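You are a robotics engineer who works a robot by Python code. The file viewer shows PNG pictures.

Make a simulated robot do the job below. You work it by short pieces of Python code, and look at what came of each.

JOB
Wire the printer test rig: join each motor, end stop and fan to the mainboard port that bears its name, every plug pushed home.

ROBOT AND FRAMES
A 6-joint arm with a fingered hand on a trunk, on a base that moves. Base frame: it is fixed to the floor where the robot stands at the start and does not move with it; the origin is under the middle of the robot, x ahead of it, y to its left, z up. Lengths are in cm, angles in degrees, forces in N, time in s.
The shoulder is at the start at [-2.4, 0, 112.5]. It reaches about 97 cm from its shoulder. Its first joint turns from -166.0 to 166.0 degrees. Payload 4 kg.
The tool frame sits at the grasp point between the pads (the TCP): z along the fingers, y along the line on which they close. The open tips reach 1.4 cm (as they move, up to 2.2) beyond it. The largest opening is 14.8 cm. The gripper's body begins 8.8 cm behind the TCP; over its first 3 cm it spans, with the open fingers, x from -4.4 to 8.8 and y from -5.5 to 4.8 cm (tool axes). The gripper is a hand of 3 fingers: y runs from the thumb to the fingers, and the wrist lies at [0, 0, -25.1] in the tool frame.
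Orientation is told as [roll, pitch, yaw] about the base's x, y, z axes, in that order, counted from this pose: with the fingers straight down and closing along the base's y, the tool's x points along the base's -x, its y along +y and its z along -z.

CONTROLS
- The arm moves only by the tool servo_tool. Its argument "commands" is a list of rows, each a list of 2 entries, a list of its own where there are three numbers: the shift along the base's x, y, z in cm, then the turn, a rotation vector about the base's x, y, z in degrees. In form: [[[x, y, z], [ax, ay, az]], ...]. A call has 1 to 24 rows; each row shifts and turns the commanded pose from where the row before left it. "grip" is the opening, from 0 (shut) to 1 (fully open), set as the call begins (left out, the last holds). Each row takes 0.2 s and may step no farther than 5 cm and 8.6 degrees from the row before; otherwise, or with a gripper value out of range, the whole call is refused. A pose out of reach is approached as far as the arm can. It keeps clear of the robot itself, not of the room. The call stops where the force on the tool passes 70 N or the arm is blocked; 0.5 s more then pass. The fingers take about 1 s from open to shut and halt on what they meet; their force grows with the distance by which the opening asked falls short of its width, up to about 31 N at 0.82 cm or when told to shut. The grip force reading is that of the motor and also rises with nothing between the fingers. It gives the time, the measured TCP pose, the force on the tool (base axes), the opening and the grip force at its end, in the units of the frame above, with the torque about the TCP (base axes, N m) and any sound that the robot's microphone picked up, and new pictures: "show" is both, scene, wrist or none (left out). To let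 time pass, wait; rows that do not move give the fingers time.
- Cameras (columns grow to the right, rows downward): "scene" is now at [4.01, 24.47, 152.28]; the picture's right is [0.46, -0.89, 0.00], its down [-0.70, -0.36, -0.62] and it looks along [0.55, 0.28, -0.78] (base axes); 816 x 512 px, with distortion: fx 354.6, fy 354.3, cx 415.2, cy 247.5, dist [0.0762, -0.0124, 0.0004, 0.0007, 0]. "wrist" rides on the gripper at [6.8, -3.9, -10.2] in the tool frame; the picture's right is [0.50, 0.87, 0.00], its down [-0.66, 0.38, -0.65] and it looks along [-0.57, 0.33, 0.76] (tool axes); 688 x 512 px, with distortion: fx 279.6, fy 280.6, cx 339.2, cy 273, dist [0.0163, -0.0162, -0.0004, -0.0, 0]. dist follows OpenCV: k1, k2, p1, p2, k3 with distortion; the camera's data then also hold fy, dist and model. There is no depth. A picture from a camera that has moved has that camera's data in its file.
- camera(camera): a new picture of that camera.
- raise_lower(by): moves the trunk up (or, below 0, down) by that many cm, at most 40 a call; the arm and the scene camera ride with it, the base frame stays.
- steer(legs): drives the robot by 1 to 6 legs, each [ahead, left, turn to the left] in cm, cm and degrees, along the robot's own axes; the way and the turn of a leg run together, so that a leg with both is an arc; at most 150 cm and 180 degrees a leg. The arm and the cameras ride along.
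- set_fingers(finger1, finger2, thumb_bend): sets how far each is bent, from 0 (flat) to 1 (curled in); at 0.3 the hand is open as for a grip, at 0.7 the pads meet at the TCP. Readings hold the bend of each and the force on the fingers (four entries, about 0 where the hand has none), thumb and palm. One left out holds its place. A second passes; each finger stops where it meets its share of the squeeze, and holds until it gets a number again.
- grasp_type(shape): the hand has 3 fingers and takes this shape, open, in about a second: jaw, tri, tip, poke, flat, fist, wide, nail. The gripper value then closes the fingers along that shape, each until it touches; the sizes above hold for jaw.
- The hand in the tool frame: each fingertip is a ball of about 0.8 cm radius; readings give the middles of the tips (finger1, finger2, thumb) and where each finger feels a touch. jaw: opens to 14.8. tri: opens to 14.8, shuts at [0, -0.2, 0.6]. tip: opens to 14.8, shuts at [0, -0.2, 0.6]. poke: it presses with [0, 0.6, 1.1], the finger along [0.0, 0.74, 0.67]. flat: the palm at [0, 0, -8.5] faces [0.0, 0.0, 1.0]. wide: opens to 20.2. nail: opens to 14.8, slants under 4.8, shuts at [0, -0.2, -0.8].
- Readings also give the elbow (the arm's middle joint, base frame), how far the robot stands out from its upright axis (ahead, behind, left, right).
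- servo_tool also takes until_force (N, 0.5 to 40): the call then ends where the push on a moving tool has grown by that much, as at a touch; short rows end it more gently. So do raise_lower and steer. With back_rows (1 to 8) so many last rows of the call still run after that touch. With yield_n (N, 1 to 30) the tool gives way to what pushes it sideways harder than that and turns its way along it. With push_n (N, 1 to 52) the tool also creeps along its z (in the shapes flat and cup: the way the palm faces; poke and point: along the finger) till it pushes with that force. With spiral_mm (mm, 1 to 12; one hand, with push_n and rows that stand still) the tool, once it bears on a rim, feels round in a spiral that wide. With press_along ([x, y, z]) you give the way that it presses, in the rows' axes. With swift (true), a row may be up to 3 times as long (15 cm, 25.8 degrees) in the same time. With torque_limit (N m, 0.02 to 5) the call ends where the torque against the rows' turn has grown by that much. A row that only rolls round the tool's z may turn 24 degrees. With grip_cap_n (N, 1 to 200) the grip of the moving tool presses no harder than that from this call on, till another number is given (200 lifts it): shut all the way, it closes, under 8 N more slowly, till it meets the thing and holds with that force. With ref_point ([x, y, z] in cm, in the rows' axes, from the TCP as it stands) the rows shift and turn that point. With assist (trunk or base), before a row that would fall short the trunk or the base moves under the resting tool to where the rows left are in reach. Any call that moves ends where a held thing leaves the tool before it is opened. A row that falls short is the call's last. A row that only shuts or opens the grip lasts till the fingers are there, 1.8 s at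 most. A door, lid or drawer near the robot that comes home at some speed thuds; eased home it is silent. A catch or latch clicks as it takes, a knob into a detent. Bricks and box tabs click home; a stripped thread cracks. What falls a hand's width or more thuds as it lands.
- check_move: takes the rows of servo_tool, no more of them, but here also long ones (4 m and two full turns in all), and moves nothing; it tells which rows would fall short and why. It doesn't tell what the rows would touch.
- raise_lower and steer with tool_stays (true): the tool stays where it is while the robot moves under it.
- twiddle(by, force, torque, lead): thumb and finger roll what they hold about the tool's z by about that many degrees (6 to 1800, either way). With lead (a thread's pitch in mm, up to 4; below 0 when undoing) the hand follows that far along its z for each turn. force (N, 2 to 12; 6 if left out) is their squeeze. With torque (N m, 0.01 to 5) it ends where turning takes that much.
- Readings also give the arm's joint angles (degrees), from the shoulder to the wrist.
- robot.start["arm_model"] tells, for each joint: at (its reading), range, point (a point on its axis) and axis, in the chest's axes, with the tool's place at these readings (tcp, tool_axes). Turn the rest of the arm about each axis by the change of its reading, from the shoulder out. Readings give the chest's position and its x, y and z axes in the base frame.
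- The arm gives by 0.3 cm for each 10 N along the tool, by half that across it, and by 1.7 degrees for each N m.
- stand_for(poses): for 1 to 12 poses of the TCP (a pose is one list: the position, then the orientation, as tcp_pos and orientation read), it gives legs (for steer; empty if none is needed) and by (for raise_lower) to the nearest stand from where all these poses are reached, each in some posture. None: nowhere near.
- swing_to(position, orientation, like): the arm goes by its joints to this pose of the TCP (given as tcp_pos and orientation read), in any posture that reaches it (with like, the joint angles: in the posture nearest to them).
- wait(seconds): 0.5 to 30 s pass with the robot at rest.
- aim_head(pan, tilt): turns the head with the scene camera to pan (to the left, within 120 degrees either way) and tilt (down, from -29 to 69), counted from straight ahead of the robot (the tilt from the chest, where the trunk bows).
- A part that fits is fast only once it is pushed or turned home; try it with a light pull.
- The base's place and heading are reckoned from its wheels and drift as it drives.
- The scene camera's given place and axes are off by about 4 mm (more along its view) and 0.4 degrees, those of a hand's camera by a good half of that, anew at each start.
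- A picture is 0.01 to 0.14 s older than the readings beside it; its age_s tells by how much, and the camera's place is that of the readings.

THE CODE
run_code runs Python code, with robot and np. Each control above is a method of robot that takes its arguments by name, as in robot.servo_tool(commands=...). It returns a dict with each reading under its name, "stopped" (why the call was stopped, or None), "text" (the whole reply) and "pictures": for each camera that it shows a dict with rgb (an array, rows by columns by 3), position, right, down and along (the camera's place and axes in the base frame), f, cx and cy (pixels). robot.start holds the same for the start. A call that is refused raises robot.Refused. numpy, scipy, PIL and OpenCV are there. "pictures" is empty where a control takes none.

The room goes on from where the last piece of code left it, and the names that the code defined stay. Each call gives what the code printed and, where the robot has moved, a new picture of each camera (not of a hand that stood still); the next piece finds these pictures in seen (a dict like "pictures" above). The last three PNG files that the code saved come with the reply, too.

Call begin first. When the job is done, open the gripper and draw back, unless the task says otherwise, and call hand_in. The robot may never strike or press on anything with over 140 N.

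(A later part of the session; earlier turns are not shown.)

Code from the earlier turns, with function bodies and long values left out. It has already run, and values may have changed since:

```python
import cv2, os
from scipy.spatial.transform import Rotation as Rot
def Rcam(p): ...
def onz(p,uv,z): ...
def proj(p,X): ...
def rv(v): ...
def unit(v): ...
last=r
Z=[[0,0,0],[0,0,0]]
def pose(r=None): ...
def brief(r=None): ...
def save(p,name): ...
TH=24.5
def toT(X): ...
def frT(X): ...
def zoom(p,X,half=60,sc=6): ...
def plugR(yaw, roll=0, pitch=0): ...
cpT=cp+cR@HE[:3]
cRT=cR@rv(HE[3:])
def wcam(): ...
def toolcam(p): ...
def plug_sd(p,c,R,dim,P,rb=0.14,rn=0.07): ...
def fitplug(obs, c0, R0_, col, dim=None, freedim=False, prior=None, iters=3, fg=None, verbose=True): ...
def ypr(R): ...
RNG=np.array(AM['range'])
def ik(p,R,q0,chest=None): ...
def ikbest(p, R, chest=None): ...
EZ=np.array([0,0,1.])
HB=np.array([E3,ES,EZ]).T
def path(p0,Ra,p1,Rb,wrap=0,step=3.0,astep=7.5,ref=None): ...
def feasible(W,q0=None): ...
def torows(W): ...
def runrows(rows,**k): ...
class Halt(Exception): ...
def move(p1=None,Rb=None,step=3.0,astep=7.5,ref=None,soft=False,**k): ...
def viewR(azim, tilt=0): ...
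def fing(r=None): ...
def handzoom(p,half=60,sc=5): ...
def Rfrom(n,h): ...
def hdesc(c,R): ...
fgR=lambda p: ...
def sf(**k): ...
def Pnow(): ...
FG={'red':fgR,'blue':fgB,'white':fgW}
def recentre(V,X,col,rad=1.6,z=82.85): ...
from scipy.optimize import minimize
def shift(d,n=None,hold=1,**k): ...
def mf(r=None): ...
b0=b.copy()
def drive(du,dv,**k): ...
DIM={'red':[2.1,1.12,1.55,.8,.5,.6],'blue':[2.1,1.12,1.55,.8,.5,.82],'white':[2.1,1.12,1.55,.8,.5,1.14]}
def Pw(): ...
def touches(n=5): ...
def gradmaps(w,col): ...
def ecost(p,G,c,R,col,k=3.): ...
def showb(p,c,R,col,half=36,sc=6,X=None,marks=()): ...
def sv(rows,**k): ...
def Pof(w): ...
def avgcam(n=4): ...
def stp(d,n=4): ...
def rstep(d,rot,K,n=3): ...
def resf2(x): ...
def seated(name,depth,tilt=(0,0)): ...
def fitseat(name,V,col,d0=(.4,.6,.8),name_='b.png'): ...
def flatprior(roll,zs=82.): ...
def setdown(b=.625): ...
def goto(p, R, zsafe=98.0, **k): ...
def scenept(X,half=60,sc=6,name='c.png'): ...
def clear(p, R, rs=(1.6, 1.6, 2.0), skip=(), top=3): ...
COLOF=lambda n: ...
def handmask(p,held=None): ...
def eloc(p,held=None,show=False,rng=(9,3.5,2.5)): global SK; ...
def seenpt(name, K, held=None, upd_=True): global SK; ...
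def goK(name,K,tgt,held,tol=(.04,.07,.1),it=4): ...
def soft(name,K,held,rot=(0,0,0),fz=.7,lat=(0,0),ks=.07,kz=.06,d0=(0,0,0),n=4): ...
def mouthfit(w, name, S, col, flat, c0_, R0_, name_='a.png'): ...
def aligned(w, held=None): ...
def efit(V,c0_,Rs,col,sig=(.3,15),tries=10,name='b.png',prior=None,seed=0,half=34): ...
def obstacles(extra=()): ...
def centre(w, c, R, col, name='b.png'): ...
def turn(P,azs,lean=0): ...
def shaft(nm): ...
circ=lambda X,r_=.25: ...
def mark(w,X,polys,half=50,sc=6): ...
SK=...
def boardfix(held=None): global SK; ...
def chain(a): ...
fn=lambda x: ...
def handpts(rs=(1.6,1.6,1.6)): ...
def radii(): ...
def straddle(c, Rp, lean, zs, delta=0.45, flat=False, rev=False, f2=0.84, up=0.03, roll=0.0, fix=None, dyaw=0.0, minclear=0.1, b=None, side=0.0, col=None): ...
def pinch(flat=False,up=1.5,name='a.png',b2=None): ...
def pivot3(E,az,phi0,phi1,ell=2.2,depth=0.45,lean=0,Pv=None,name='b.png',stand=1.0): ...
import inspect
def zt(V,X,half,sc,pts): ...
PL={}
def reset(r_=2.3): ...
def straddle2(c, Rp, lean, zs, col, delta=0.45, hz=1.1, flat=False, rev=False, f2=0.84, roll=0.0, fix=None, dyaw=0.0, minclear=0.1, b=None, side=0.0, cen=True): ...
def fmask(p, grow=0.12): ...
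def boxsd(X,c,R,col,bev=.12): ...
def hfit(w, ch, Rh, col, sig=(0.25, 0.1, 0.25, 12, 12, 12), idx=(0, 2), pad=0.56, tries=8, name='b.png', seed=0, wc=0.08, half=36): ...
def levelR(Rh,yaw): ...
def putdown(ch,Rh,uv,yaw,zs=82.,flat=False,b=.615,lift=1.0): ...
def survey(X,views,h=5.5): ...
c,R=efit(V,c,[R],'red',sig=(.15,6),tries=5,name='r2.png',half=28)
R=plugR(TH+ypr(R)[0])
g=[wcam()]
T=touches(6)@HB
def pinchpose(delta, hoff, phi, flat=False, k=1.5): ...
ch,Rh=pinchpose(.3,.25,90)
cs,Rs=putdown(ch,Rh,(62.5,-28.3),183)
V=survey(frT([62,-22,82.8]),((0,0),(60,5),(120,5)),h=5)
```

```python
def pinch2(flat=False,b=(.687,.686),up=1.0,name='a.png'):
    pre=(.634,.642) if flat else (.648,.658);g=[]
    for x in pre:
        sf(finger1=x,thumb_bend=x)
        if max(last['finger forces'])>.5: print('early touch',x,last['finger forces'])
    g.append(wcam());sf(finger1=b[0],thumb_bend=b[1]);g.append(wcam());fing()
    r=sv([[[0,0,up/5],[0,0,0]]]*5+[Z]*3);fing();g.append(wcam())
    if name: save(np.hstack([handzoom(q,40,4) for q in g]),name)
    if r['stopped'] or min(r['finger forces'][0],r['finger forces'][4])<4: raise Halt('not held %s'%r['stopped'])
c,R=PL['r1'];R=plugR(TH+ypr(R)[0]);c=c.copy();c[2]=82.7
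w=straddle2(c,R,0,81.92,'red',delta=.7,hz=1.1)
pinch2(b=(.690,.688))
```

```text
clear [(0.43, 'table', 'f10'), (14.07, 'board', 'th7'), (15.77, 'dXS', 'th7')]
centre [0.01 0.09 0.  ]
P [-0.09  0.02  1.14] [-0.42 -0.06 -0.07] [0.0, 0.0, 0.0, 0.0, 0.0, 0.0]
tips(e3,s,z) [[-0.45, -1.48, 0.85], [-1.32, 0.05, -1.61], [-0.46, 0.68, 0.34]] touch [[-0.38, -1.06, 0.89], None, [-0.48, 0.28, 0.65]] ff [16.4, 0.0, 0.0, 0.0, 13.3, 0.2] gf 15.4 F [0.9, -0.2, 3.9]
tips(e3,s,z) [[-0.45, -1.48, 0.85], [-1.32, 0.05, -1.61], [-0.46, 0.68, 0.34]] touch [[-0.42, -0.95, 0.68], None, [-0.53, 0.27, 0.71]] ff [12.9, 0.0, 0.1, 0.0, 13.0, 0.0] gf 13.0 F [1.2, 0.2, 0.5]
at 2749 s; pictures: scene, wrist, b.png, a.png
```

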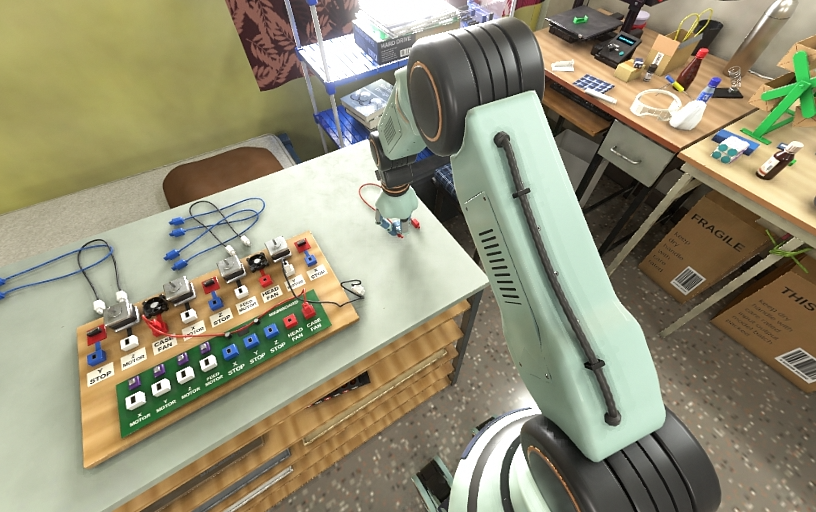

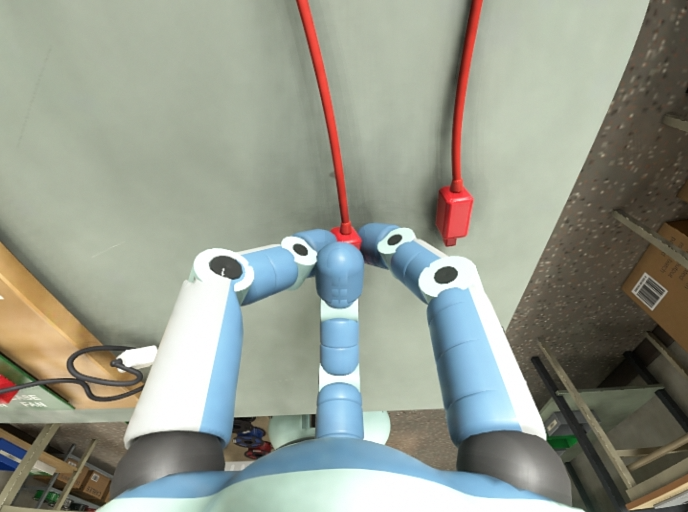

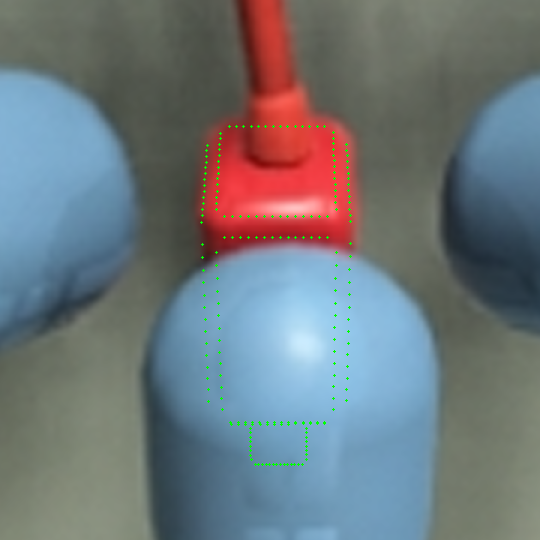

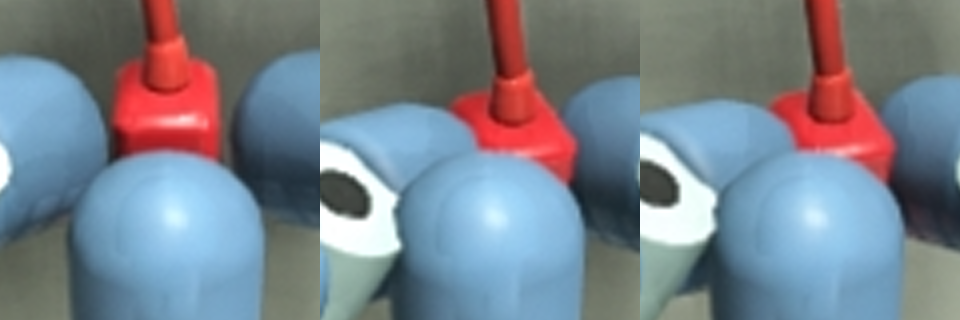

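```python
def pframe():
    T=np.array(last['fingertips']);s_=unit(T[2]-T[0]);z_=unit(EZ-s_*(EZ@s_));return (T[0]+T[2])/2,np.array([np.cross(s_,z_),s_,z_]).T
def vR(az,lam,Fp): return viewR(az,lam)@HB@Fp.T
def seenT(K,held=None):
    # hand point K in the table frame, with the board found in the same picture
    global SK
    w=wcam();r=eloc(w,held)
    if r is None: print('no board fix')
    else: SK=dict(r[0]);b0[:2]=SK['pXS'][:2]
    return toT(w['position']+Rcam(w)@cRT.T@(K-cpT)),w
Pc,Fp=pframe();print(HB.T@Pc,(HB.T@Fp).round(2))
ch,Rh=pinchpose(.3,.35,90,k=1.8);ch,Rh=hfit(avgcam(),ch,Rh,'red',sig=(.15,.1,.2,10,5,8))
Rw=vR(0,0,Fp);move(pose()[0]+[0,0,4],step=1.)
move(frT([60,-12,92])-Rw@Pc,Rw,step=1.5,astep=5,ref=Pc)
Rw=vR(0,-30,Fp);P=frT(SK['pHF']+[3.6,0,5.0]);move(P-Rw@Pc,Rw,step=1.5,astep=5,ref=Pc)
old=SK['pHF'].copy();Q,w=seenT(Pc,(ch,Rh,'red'));print(SK['pHF']-old,Q-SK['pHF']);fing();brief()
```

```text
[-0.46 -0.4   0.59] [[ 1.   -0.01 -0.  ]
 [ 0.01  0.97  0.23]
 [-0.   -0.23  0.97]]
-19.0 {'c': [-0.29, -0.36, 0.89], 'phi': 88.7, 'yaw': -6.4, 'roll': -18.1}
-18.0 {'c': [-0.2, -0.35, 1.06], 'phi': 87.8, 'yaw': -6.5, 'roll': -17.1}
-15.9 {'c': [-0.2, -0.36, 0.93], 'phi': 93.1, 'yaw': -3.2, 'roll': -13.4}
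pinch in plug [[-0.03, 1.07, 0.39], [-0.3, -1.13, 0.2]]
[-0.04 -0.09 -0.  ] [3.63 0.11 5.  ]
tips(e3,s,z) [[-0.42, -1.4, 0.97], [-1.32, 0.05, -1.61], [-0.46, 0.68, 0.34]] touch [[-0.43, -0.97, 0.78], None, [-0.46, 0.35, 0.61]] ff [13.5, 0.0, 0.1, 0.0, 13.4, 0.0] gf 13.8 F [0.1, 0.4, -0.5]
t 2768.0 p [46.84, 31.14, 90.84] o [-5.0, 32.7, 170.3] F [0.1, 0.4, -0.5] w 0.72 ff [13.5, 0.0, 0.1, 0.0, 13.4, 0.0] J [-38.9, 31.8, 0.0, 111.6, -70.8, 35.9, -138.4]
at 2768 s; pictures: scene, wrist, b.png
```

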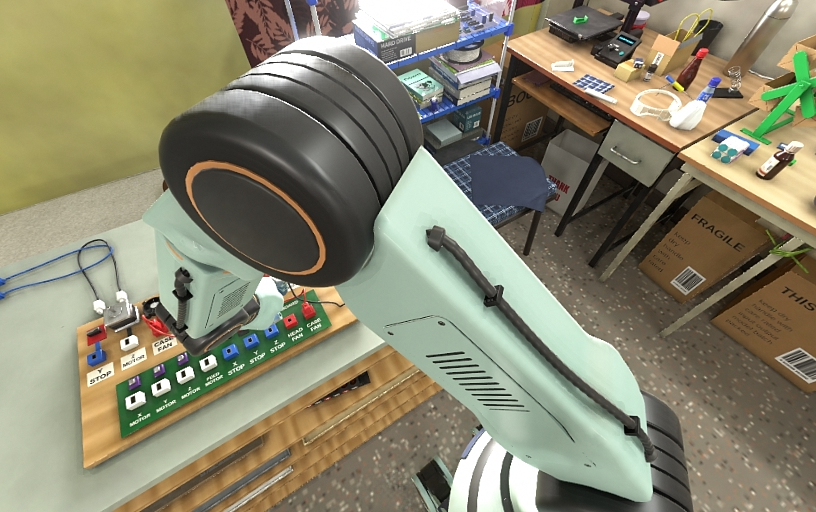

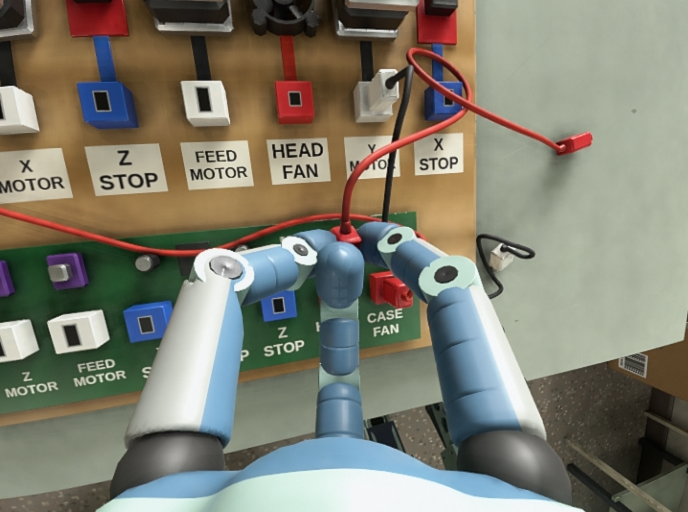

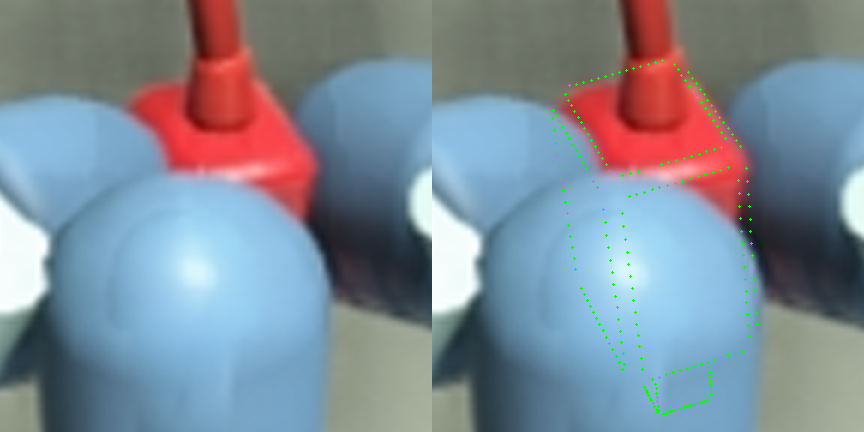

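```python
w=avgcam();X=onz(w,[575,143],82.7);print(toT(X));save(zoom(w,X,40,8)[0],'a.png')
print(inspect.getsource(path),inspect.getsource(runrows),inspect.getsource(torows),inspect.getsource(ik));print(RNG)
```

```text
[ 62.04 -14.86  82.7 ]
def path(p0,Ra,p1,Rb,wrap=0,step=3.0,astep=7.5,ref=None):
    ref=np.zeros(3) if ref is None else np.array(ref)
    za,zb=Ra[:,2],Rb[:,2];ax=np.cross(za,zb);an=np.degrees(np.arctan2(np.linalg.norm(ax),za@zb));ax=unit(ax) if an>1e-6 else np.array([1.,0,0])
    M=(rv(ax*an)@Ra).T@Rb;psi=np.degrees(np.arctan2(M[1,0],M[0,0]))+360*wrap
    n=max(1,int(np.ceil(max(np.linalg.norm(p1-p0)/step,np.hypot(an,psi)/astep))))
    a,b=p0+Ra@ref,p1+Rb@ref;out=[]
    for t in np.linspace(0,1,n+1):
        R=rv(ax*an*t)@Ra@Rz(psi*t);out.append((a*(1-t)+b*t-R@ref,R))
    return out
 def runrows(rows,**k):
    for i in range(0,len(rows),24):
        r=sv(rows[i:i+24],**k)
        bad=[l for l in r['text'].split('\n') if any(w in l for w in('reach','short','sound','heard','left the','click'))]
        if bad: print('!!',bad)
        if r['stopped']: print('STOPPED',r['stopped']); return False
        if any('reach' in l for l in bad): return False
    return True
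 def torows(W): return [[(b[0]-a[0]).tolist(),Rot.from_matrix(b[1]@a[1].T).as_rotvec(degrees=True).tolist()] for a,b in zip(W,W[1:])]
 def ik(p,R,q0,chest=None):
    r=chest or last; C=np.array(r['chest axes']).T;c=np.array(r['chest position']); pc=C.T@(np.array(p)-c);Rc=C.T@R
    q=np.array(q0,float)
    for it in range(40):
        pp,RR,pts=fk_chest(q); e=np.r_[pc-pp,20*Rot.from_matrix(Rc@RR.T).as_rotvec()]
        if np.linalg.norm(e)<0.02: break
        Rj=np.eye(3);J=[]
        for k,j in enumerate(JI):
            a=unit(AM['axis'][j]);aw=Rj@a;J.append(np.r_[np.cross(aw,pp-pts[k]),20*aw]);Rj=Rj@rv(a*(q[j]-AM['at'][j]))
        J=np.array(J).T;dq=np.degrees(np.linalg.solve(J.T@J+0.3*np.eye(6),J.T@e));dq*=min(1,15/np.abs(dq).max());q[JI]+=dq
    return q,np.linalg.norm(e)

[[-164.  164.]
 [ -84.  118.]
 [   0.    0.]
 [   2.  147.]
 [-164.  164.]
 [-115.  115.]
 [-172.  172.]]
at 2768 s; pictures: a.png
```

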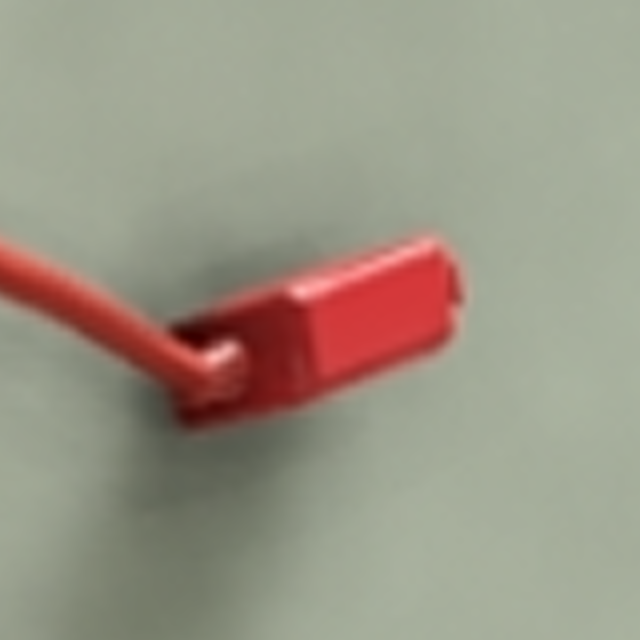

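```python
def holding(): return max(last['finger forces'])>1.5
def move(p1=None,Rb=None,step=3.0,astep=7.5,ref=None,soft=False,wrap=None,**k):
    p0,Ra=pose();p1=p0 if p1 is None else np.array(p1,float);Rb=Ra if Rb is None else Rb;why=[]
    ws=(wrap,) if wrap is not None else ((0,) if holding() else (0,1,-1))
    C=sorted([path(p0,Ra,p1,Rb,w,step,astep,ref) for w in ws],key=len)
    for W in C[:2]:
        ok,q=feasible(W)
        if ok:
            ok=runrows(torows(W),**k)
            if not ok and not soft: raise Halt('move ended early')
            return ok
        why.append(q)
    raise Halt('infeasible %s'%why)
Pc,Fp=pframe();P=frT([58,6,93.])
for az,lam in ((300,-10),(230,0),(160,0),(90,0)):
    Rw=vR(az,lam,Fp);move(P-Rw@Pc,Rw,ref=Pc,step=1.5,astep=6);print(last['joint angles'],last['finger forces'][0])
drive(-1,34,tool_stays=True);brief()
Rw=vR(0,0,Fp);move(P-Rw@Pc,Rw,ref=Pc,step=1.5,astep=6);brief();fing()
```

```text
[-27.6, 45.1, 0.0, 71.1, -14.0, 74.6, -146.6] 13.4
[-16.0, 39.7, 0.0, 79.8, 13.0, 63.2, -102.5] 13.5
[-15.2, 28.5, 0.0, 101.9, 21.2, 34.6, -43.5] 13.6
[-25.3, 25.6, 0.0, 108.3, -23.7, 25.5, 73.0] 13.5
base [ 7.64 19.95] 24.3 None
t 2786.6 p [49.89, 29.34, 93.69] o [14.8, 8.1, -92.7] F [0.5, 0.2, -0.1] w 0.71 ff [13.5, 0.0, 0.1, 0.0, 13.6, 0.1] J [17.5, 24.2, 0.0, 110.2, 19.1, 23.3, -5.6]  
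t 2790.2 p [49.61, 29.88, 93.46] o [15.1, 8.1, 176.8] F [-0.3, -0.8, 0.1] w 0.72 ff [13.5, 0.1, 0.0, 0.1, 13.6, 0.0] J [6.4, 30.3, 0.0, 98.3, -23.4, 44.4, 129.2]  
tips(e3,s,z) [[-0.5, -1.49, 0.89], [-1.32, 0.05, -1.61], [-0.46, 0.68, 0.34]] touch [[-0.61, -1.06, 0.78], None, [-0.52, 0.39, 0.53]] ff [13.5, 0.1, 0.0, 0.1, 13.6, 0.0] gf 13.4 F [-0.3, -0.8, 0.1]
at 2790 s; pictures: scene, wrist
```

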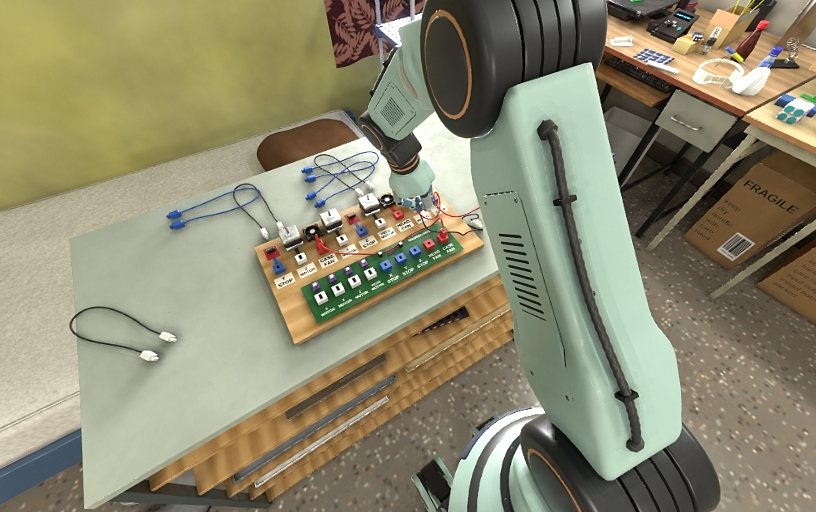

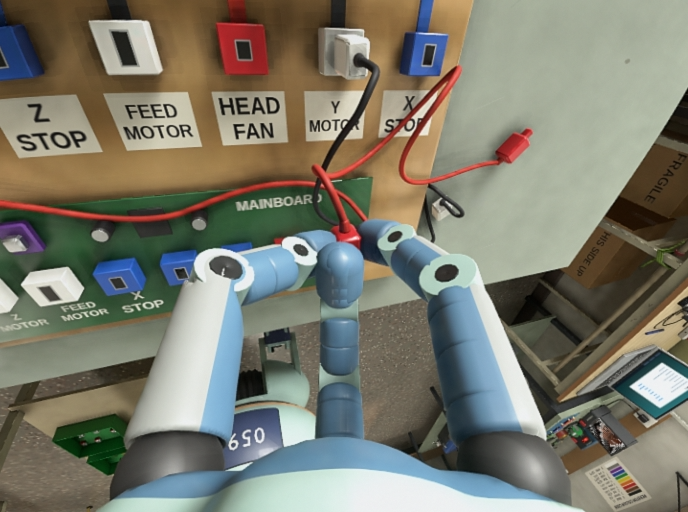

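```python
def pivot4(E,az,held,phi0=90,phi1=0,lam0=-20,lam1=0,ell=2.05,off=-.05,depth=.42,Fmax=7.5,fix=True,name='a.png',dstep=6):
    # E: function that gives the wall's top edge point (table frame); az: the wall's outward normal
    n=np.array([np.cos(np.radians(az)),np.sin(np.radians(az)),0]);k=np.array([0,0,1.]);Pc,Fp=pframe()
    def arm(th): t=np.radians(th);return n*(ell*np.cos(t)+off*np.sin(t))+k*(ell*np.sin(t)-off*np.cos(t))
    th0=90-phi0-lam0;th1=90-phi1-lam1;Rw=vR(az,lam0,Fp)
    P=E()+arm(th0)-k*depth+n*.5
    move(frT(P+k*2.5+n*.3)-Rw@Pc,Rw,ref=Pc,step=1.2,astep=5)
    for dz in (.8,0):
        Q,w=seenT(Pc,held) if fix else (toT(Pof(wcam())),None);P=E()+arm(th0)-k*depth+n*.5;d=P+k*dz-Q
        r=shift(frT(d),n=max(1,int(np.ceil(np.linalg.norm(d)/.45))),hold=3)
        if np.linalg.norm(mf())>1.5: raise Halt('touch on the way down %s'%mf())
    g=[wcam()]
    for i in range(14):
        F=stp(-n*.1,3)
        if F@n>.8: break
    else: raise Halt('no wall')
    Q,w=seenT(Pc,held) if fix else (toT(Pof(wcam())),None);x=(Q-E())@n;print('wall at',round(x,2),'nominal',round(arm(th0)@n,2),'height',round(Q[2]-E()[2],2),round(arm(th0)[2]-depth,2))
    ell=float(np.clip(ell+(x+.04-arm(th0)@n)/np.cos(np.radians(th0)),ell-.35,ell+.35))
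    N=int(np.ceil((phi0-phi1)/dstep));out=[]
    for a,b in zip(np.linspace(0,1,N+1),np.linspace(0,1,N+1)[1:]):
        d=arm(th0+(th1-th0)*b)-arm(th0+(th1-th0)*a);rot=np.cross(k,n)*(lam1-lam0)*(b-a)
        F=rstep(d,rot,Pc,3);out.append((round(float(F@n),1),round(float(F[2]),1),last['finger forces'][0]))
        if len(out)==N//2: g.append(wcam())
        if np.linalg.norm(F)>Fmax or last['finger forces'][0]<3: print('abort at',b);break
    print(out);g.append(wcam());shift(frT(n*.4),n=2);shift(frT(n*.4+k*1.5),n=3);g.append(wcam());fing()
    if name: save(np.hstack([handzoom(q,40,4) for q in g]),name)
    return ell
ell=pivot4(lambda:SK['pHF']+[.965,0,0],0,(ch,Rh,'red'));brief()
```

```text
Traceback (most recent call last):
  File "code303", line 28, in <module>
    ell=pivot4(lambda:SK['pHF']+[.965,0,0],0,(ch,Rh,'red'));brief()
  File "code303", line 7, in pivot4
    move(frT(P+k*2.5+n*.3)-Rw@Pc,Rw,ref=Pc,step=1.2,astep=5)
    ~~~~^^^^^^^^^^^^^^^^^^^^^^^^^^^^^^^^^^^^^^^^^^^^^^^^^^^^
  File "code302", line 13, in move
    raise Halt('infeasible %s'%why)
Halt: infeasible [('joint', 6, array([  7.,  27.,   0., 120., -70.,  12., 185.]))]
at 2790 s; pictures: none, as the robot has not moved
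```

```python
def baseuv(): x=last['robot x, y, heading'];return toT([x[0],x[1],0])[:2]
def stand(poses,umax=9.5,vr=(-20,75),go=True,keep=None,q0=None):
    # the base place from which a chain of poses is reached with the best joint margins
    bu,bv=baseuv();best=[];p0,Ra=pose()
    for u in np.arange(-14,umax+.1,umax/2 if False else 4.7):
        for v in np.arange(vr[0],vr[1],7.):
            ck={'chest axes':last['chest axes'],'chest position':np.array(last['chest position'])+frT([u-bu,v-bv,0])};m=1e9;q=None
            for p,R in poses:
                if q is None: q,ok=ikbest(p,R,ck);e=0 if ok else 9
                else: q,e=ik(p,R,q,ck)
                if e>.2: m=-99;break
                m=min(m,(q[5]-12)*1.3,112-q[5],168-abs(q[6]),q[3]-22,140-q[3],100-abs(q[4]))
            best.append((min(m,24)-.12*np.hypot(u-bu,v-bv),m,u,v))
    best.sort(reverse=True);_,m,u,v=best[0];print('stand',round(m),round(u,1),v,'from',round(bu,1),round(bv,1))
    if m<3: raise Halt('no stand')
    if go and np.hypot(u-bu,v-bv)>3.5: drive(u-bu,v-bv,tool_stays=holding() if keep is None else keep)
    return u,v
Pc,Fp=pframe()
PP=lambda X,az,lam:(frT(X)-vR(az,lam,Fp)@Pc,vR(az,lam,Fp))
stand([PP([58,6,93],0,0),PP(SK['pHF']+[3,0,3],0,-20),PP(SK['pHF']+[1,0,2],0,0),PP(SK['dHF']+[0,0,2],0,0)]);brief()
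ell=pivot4(lambda:SK['pHF']+[.965,0,0],0,(ch,Rh,'red'));brief()
```

```text
stand 13 9.5 57.0 from 7.6 19.9
base [10.23 56.54] 23.0 None
t 2798.0 p [49.74, 28.7, 93.46] o [15.1, 8.0, 176.0] F [0.5, 0.5, -1.1] w 0.72 ff [13.5, 0.1, 0.0, 0.0, 13.6, 0.1] J [40.4, 51.5, 0.0, 59.1, -10.0, 52.9, 83.6]  
wall at 2.04 nominal 1.91 height 0.36 0.33
[(1.1, -0.1, 13.4), (2.2, -0.1, 13.2), (2.5, -0.3, 13.1), (2.0, 0.7, 13.2), (2.5, 0.6, 13.1), (0.0, 0.4, 13.4), (-0.2, -0.1, 13.4), (-0.4, 0.0, 13.5), (0.1, -0.1, 13.5), (0.1, 0.3, 13.5), (-0.2, -0.0, 13.4), (0.1, -0.4, 13.6), (-0.5, 0.1, 13.6), (0.3, -0.1, 13.5), (0.4, 0.2, 13.5)]
tips(e3,s,z) [[-1.11, -1.38, 1.02], [-1.32, 0.05, -1.61], [-0.37, 0.52, 0.2]] touch [[-0.97, -0.88, 0.85], None, [-0.56, 0.22, 0.68]] ff [13.5, 0.1, 0.0, 0.0, 13.6, 0.0] gf 13.8 F [0.4, 0.4, 0.8]
t 2821.1 p [45.4, 30.31, 89.61] o [11.4, 8.7, 168.5] F [0.4, 0.4, 0.8] w 0.76 ff [13.5, 0.1, 0.0, 0.0, 13.6, 0.0] J [40.8, 47.7, 0.0, 73.7, -8.1, 43.3, 90.9]
at 2821 s; pictures: scene, wrist, a.png
```

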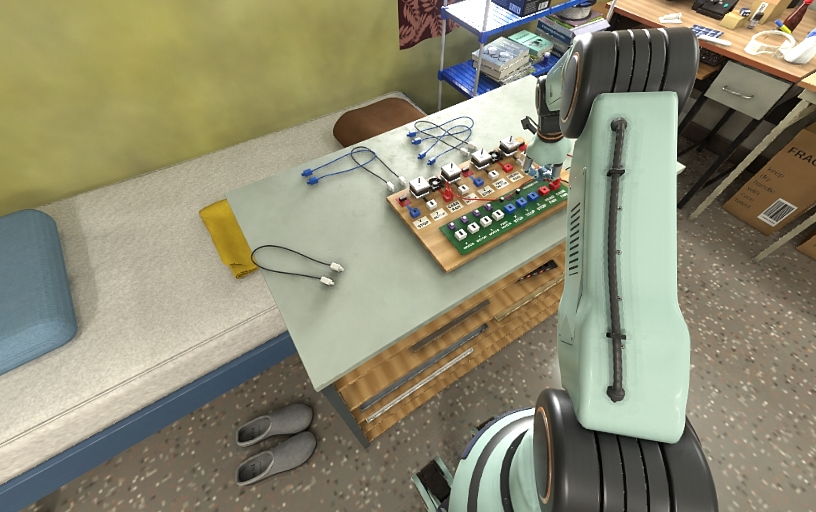

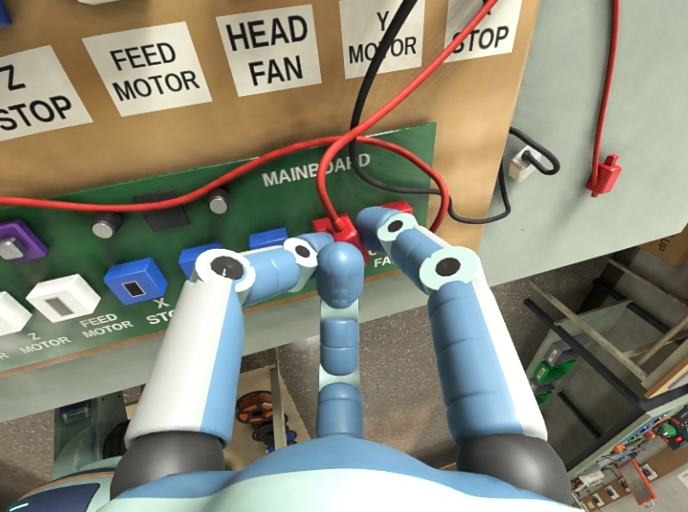

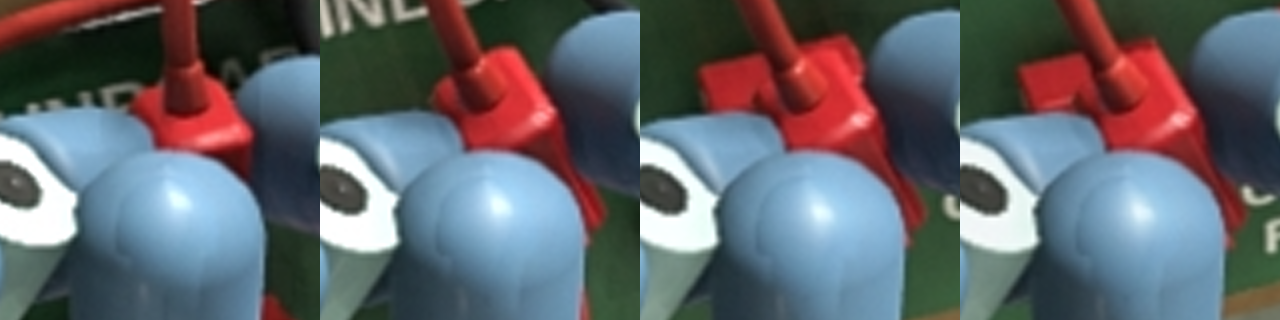

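```python
Pc,Fp=pframe();move(pose()[0]+[0,0,3],step=1.)
drive(-1.5,-45,tool_stays=True);brief();fing()
Pc,Fp=pframe();Rw=vR(0,0,Fp);move(frT([60,-9,92])-Rw@Pc,Rw,ref=Pc,step=1.2,astep=5)
ch,Rh=pinchpose(.2,.35,90,k=1.3);print(hdesc(ch,Rh));ch,Rh=hfit(avgcam(),ch,Rh,'red',sig=(.2,.15,.2,12,10,10))
```

```text
base [ 8.61 10.31] 24.4 None
t 2832.1 p [45.78, 29.42, 92.4] o [11.3, 8.6, 168.9] F [0.0, 0.0, -0.8] w 0.77 ff [13.6, 0.0, 0.0, 0.0, 13.8, 0.0] J [-4.6, 25.1, 0.0, 109.8, -23.0, 40.6, 148.9]  
tips(e3,s,z) [[-1.24, -1.43, 1.05], [-1.32, 0.05, -1.61], [-0.37, 0.52, 0.2]] touch [[-1.07, -0.97, 0.88], None, [-0.57, 0.15, 0.75]] ff [13.6, 0.0, 0.0, 0.0, 13.8, 0.0] gf 13.4 F [0.0, 0.0, -0.8]
{'c': [-0.86, -0.29, 0.77], 'phi': 50.9, 'yaw': -25.2, 'roll': -53.2}
-17.0 {'c': [-0.96, -0.33, 0.73], 'phi': 65.2, 'yaw': -33.1, 'roll': -43.4}
-14.6 {'c': [-0.96, -0.18, 0.66], 'phi': 59.9, 'yaw': -9.2, 'roll': -69.9}
-13.9 {'c': [-0.98, -0.24, 0.69], 'phi': 59.9, 'yaw': -17.5, 'roll': -61.3}
pinch in plug [[-0.25, 1.13, 0.44], [0.17, -1.28, 0.18]]
at 2836 s; pictures: scene, wrist, b.png
```

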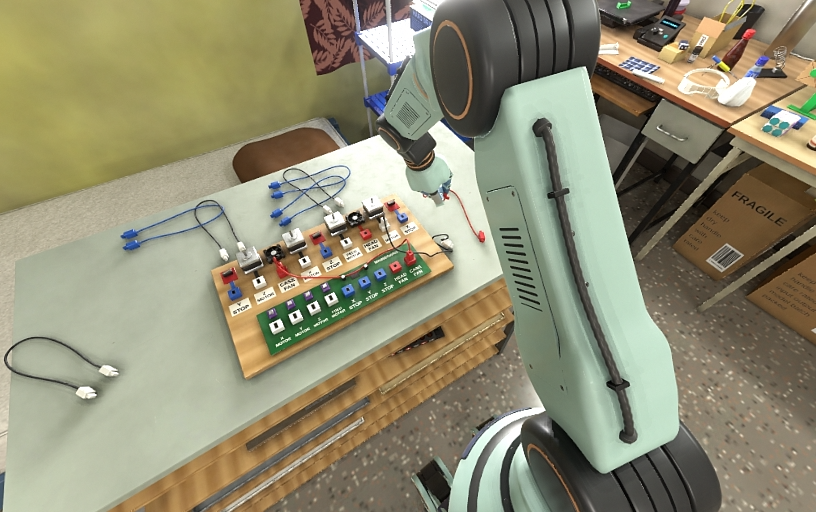

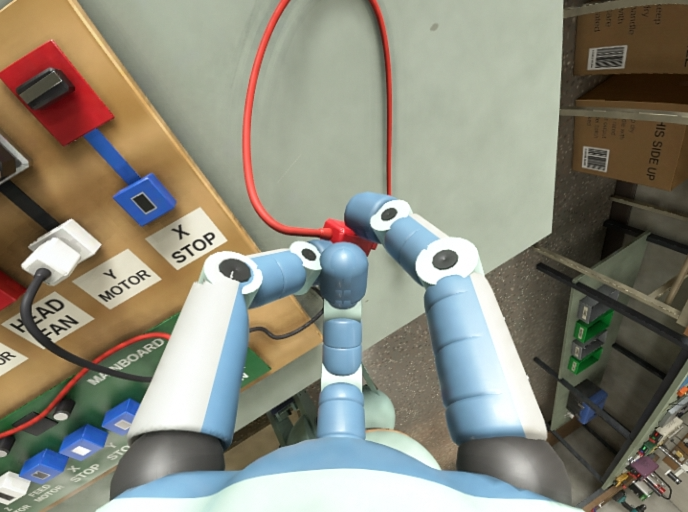

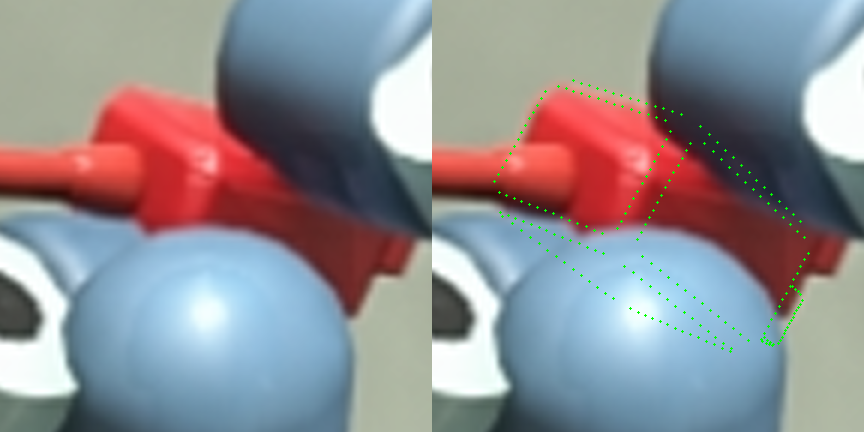

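```python
Pc=Pnow();Rw=viewR(-10,0);print(clear(frT([60,-13,85])-Rw@Pc,Rw,radii()))
move(frT([60,-13,85.2])-Rw@Pc,Rw,ref=Pc,step=1.5,astep=6);fing();w=avgcam(2)
Pc=Pnow();T=np.array(last['fingertips']);s_=unit(T[2]-T[0])
for nn in ([.5,-.85,.2],):
    n=HB@unit(nn);Rh=Rfrom(n,np.cross(s_,n));ch,Rh=hfit(w,Pc,Rh,'red',sig=(.25,.25,.25,20,20,20),wc=.15,tries=12)
print(ypr(pose()[1]@Rh))
```

```text
[(1.9, 'table', 'f10'), (5.62, 'board', 'th3'), (7.41, 'dXS', 'th7')]
tips(e3,s,z) [[-2.57, 0.26, 0.41], [-1.22, -0.13, -1.58], [-0.34, 0.52, -0.48]] touch [[-2.16, 0.4, 0.29], None, [-0.81, 0.78, -0.38]] ff [10.5, 0.0, 0.0, 0.0, 13.7, 0.0] gf 12.1 F [0.6, 0.7, 0.4]
-16.7 {'c': [-1.48, 0.85, 0.28], 'phi': 63.4, 'yaw': -36.8, 'roll': -43.1}
-12.2 {'c': [-1.8, 0.62, 0.45], 'phi': 35.8, 'yaw': -52.5, 'roll': -37.0}
-10.4 {'c': [-1.59, 0.65, 0.1], 'phi': 44.5, 'yaw': -52.5, 'roll': -31.9}
pinch in plug [[-0.38, 1.05, 0.56], [0.74, -1.09, 0.5]]
[-150.18   21.05  -42.25]
at 2838 s; pictures: scene, wrist, b.png
```

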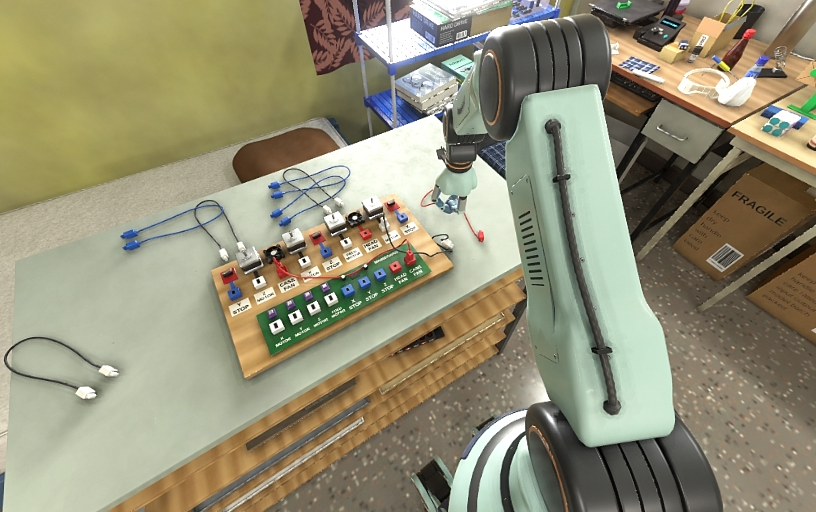

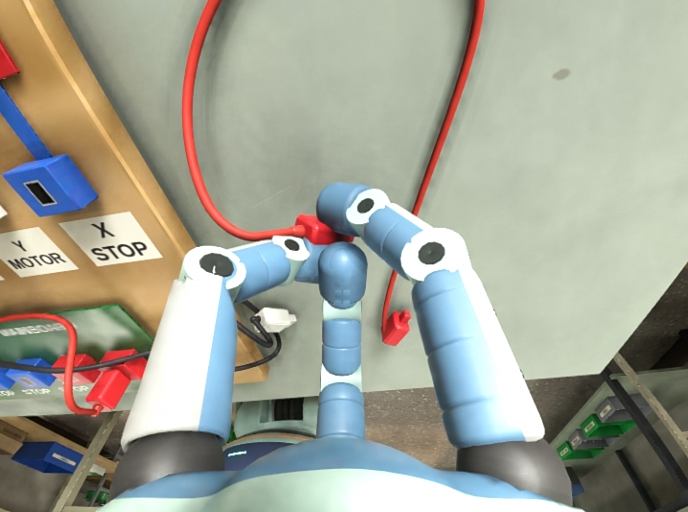

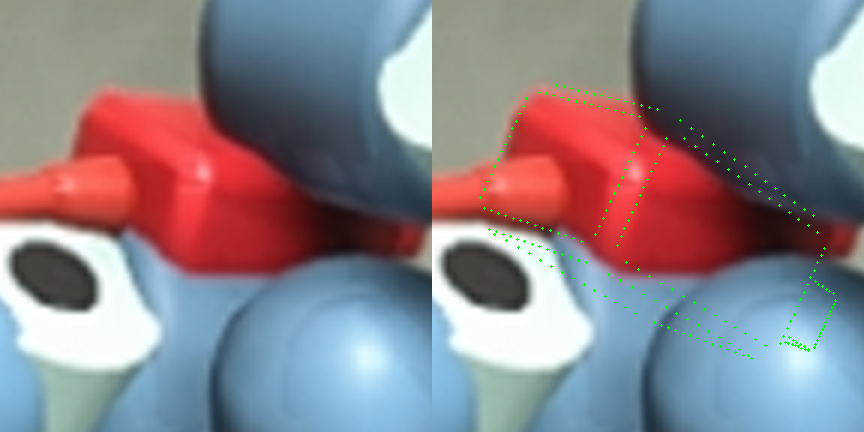

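```python
for nn in ([.15,-1,0],[.1,-1,.35]):
    n=HB@unit(nn);h=np.cross(s_,n);h*=-np.sign(h[2]);Rh=Rfrom(n,h);ch,Rh=hfit(w,Pc+n*.1-unit(h)*.3,Rh,'red',sig=(.2,.2,.2,12,12,12),wc=.2,tries=10,name='b%d.png'%(nn[2]>0))
    print(ypr(pose()[1]@Rh))
```

```text
-11.4 {'c': [-1.65, 0.52, 0.61], 'phi': 7.6, 'yaw': -79.4, 'roll': -10.1}
-11.0 {'c': [-1.58, 0.18, 0.6], 'phi': -35.8, 'yaw': -79.7, 'roll': -3.5}
-10.5 {'c': [-1.39, 0.13, 0.77], 'phi': -127.6, 'yaw': -85.7, 'roll': 4.1}
pinch in plug [[0.19, 0.74, 0.61], [-0.17, -1.63, 0.42]]
[-101.46   10.85  -25.27]
-16.6 {'c': [-1.71, 0.71, 0.58], 'phi': 19.5, 'yaw': -59.4, 'roll': -30.6}
-15.9 {'c': [-1.71, 0.54, 0.67], 'phi': 31.0, 'yaw': -47.7, 'roll': -41.5}
-13.3 {'c': [-1.72, 0.33, 0.62], 'phi': 23.7, 'yaw': -58.9, 'roll': -31.1}
pinch in plug [[0.16, 0.76, 0.61], [-0.11, -1.64, 0.57]]
[-111.28   28.98  -22.36]
at 2838 s; pictures: b0.png, b1.png
```

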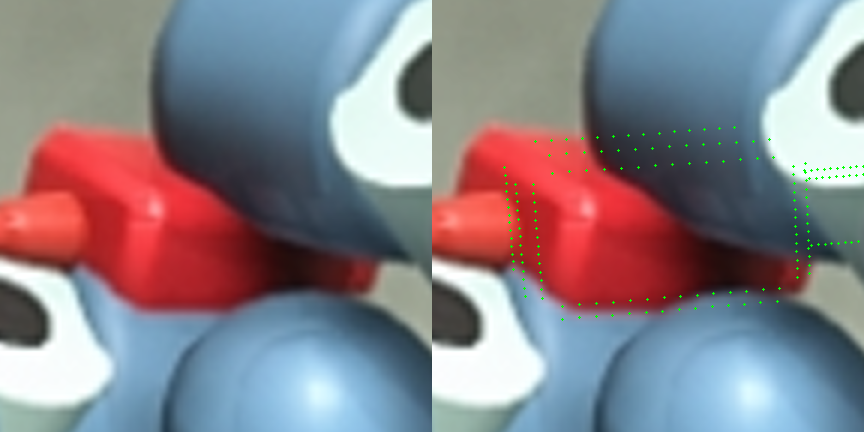

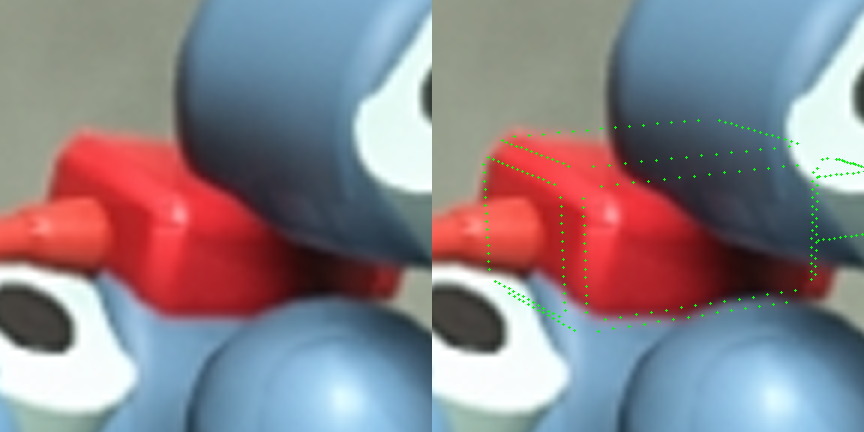

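```python
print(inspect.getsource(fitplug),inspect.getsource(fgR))
def gfit(w,c0_,col,Rs=None,idx=(0,2),N=6000,tries=14,name='b.png',half=36,sp=.3,seed=0,wc=.15,ws=.05,ang=25):
    # global search in the tool frame: edges + silhouette + finger contact
    tc=toolcam(w);G=gradmaps(w,col);m=fmask(w,.05);fg=FG[col](w)
    for k in G: G[k][...,3]*=(m==0)
    u0=proj(tc,c0_)[0].round().astype(int);ys,xs=np.mgrid[u0[1]-44:u0[1]+45:2,u0[0]-44:u0[0]+45:2];ok=m[ys,xs]==0
    if col=='red':
        core=cv2.morphologyEx((fg>.5).astype(np.uint8),cv2.MORPH_OPEN,cv2.getStructuringElement(cv2.MORPH_ELLIPSE,(3,3)))
    Pp=np.stack([xs[ok],ys[ok]],1).astype(float);f=fg[ys[ok],xs[ok]];T=w['tips'][list(idx)];rng=np.random.default_rng(seed)
    def cost(c,R,s_):
        ins=np.clip(.5-plug_sd(tc,c,R,DIM[col],Pp)/2,0,1)
        return ecost(tc,G[s_],c,R,col)+ws*4*np.sum(ins*(1-f)*1.5+(1-ins)*f*.8)+.5*np.sum(((boxsd(T,c,R,col)-.56)/wc)**2)
    C=[]
    for i in range(N):
        R=Rot.random(random_state=int(rng.integers(1e9))).as_matrix() if Rs is None else rv(rng.normal(size=3)*ang)@Rs[i%len(Rs)]
        c=c0_+rng.normal(size=3)*sp
        if np.abs(boxsd(T,c,R,col)-.56).max()<.4: C.append((cost(c,R,1.3),i,c,R))
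    C.sort(key=lambda t:t[0]);res=[]
    for _,_,c,R in C[:tries]:
        x=np.zeros(6)
        for s_,st in ((1.3,1.),(.6,.4)): x=minimize(lambda x:cost(c+x[:3]*.12,rv(x[3:]*10)@R,s_),x,method='Nelder-Mead',options=dict(initial_simplex=np.vstack([x,x+np.eye(6)*st]),maxfev=250,xatol=.03,fatol=.03)).x
        c,R=c+x[:3]*.12,rv(x[3:]*10)@R;res.append((cost(c,R,.6),c,R))
    res.sort(key=lambda t:t[0])
    for a,c,R in res[:5]: print(round(float(a),1),(HB.T@c).round(2),'n',(HB.T@R[:,0]).round(2),'h',(HB.T@R[:,2]).round(2))
    _,c,R=res[0]
    if name: save(np.hstack([zoom(tc,c,half,5)[0]]+[showb(tc,c_,R_,col,half,5,X=c) for _,c_,R_ in res[:3:2]]),name)
    return c,R
ch,Rh=gfit(w,Pc+[0,0,.2],'red');print(ypr(pose()[1]@Rh))
```

```text
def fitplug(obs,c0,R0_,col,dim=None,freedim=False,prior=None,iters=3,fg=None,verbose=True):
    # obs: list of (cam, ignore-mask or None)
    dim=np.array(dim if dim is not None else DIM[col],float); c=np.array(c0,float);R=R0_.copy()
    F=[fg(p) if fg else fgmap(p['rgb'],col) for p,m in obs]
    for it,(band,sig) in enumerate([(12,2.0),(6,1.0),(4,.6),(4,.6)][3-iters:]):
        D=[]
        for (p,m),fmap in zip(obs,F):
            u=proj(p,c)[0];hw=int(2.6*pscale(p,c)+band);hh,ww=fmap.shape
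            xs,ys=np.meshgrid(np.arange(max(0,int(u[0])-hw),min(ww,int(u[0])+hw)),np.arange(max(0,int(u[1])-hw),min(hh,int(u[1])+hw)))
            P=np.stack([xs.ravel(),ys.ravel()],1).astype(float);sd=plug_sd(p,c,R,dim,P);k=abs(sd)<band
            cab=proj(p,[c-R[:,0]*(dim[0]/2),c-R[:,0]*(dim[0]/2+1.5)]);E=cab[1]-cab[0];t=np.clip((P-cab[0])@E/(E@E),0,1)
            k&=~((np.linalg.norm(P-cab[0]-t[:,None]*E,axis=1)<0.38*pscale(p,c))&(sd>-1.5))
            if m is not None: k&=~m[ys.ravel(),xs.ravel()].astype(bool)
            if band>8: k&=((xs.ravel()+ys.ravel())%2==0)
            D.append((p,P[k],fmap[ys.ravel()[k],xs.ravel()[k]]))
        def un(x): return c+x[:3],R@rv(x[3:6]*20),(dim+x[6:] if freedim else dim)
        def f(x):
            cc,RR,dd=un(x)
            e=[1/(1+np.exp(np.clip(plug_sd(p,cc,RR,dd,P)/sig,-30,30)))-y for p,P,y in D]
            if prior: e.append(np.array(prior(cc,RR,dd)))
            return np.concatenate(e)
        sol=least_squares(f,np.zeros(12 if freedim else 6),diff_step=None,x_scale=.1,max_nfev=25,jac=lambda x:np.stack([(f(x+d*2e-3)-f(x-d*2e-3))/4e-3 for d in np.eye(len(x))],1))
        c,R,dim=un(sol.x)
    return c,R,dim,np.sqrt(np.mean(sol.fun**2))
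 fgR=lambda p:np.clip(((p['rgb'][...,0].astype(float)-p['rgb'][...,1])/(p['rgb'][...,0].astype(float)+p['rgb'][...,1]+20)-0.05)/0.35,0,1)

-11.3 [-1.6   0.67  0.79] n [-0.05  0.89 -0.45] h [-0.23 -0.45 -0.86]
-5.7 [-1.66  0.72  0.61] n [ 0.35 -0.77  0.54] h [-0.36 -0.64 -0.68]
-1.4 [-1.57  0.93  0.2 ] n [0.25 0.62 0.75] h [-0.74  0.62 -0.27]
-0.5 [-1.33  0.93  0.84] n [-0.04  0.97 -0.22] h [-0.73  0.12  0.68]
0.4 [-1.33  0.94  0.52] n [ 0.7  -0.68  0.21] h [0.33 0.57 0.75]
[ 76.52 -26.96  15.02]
at 2838 s; pictures: b.png
```

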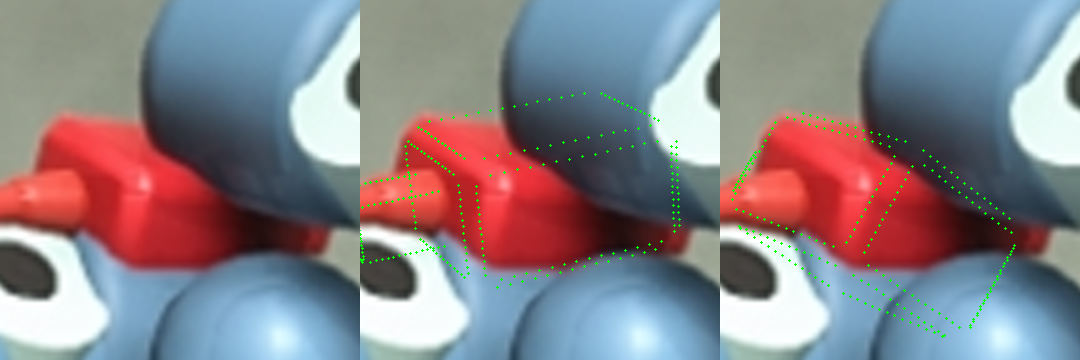

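```python
Pc=Pnow();Rw=viewR(-10,-13);move(frT([60,-13,84.3])-Rw@Pc,Rw,ref=Pc,step=.6,astep=5)
for i in range(16):
    r=sv([[[0,0,-.1],[0,0,0]],Z,Z])
    if r['mean force'][2]>1.2: break
print(i,toT(Pw()),mf());fing();g=[wcam()]
sf(finger1=.6,thumb_bend=.6);g.append(wcam());fing();shift([0,0,3.5],n=5);g.append(wcam());reset()
save(np.hstack([handzoom(q,60,3) for q in g]),'a.png')
```

```text
5 [ 59.73 -13.3   83.66] [ 0.53 -0.38  1.85]
tips(e3,s,z) [[-2.57, 0.26, 0.41], [-1.29, -0.12, -1.61], [-0.34, 0.52, -0.48]] touch [[-2.12, 0.41, 0.31], None, [-0.92, 0.77, -0.39]] ff [10.3, 0.0, 0.1, 0.0, 13.5, 0.0] gf 12.2 F [-0.3, -1.4, 2.1]
tips(e3,s,z) [[-1.61, -2.26, 0.62], [-1.23, -0.02, -1.55], [-0.98, 1.68, -0.13]] touch [[-1.17, -2.44, 1.64], None, None] ff [1.2, 0.0, 0.1, 0.1, 0.1, 0.0] gf 0.2 F [0.0, -0.6, 1.0]
at 2851 s; pictures: scene, wrist, a.png
```

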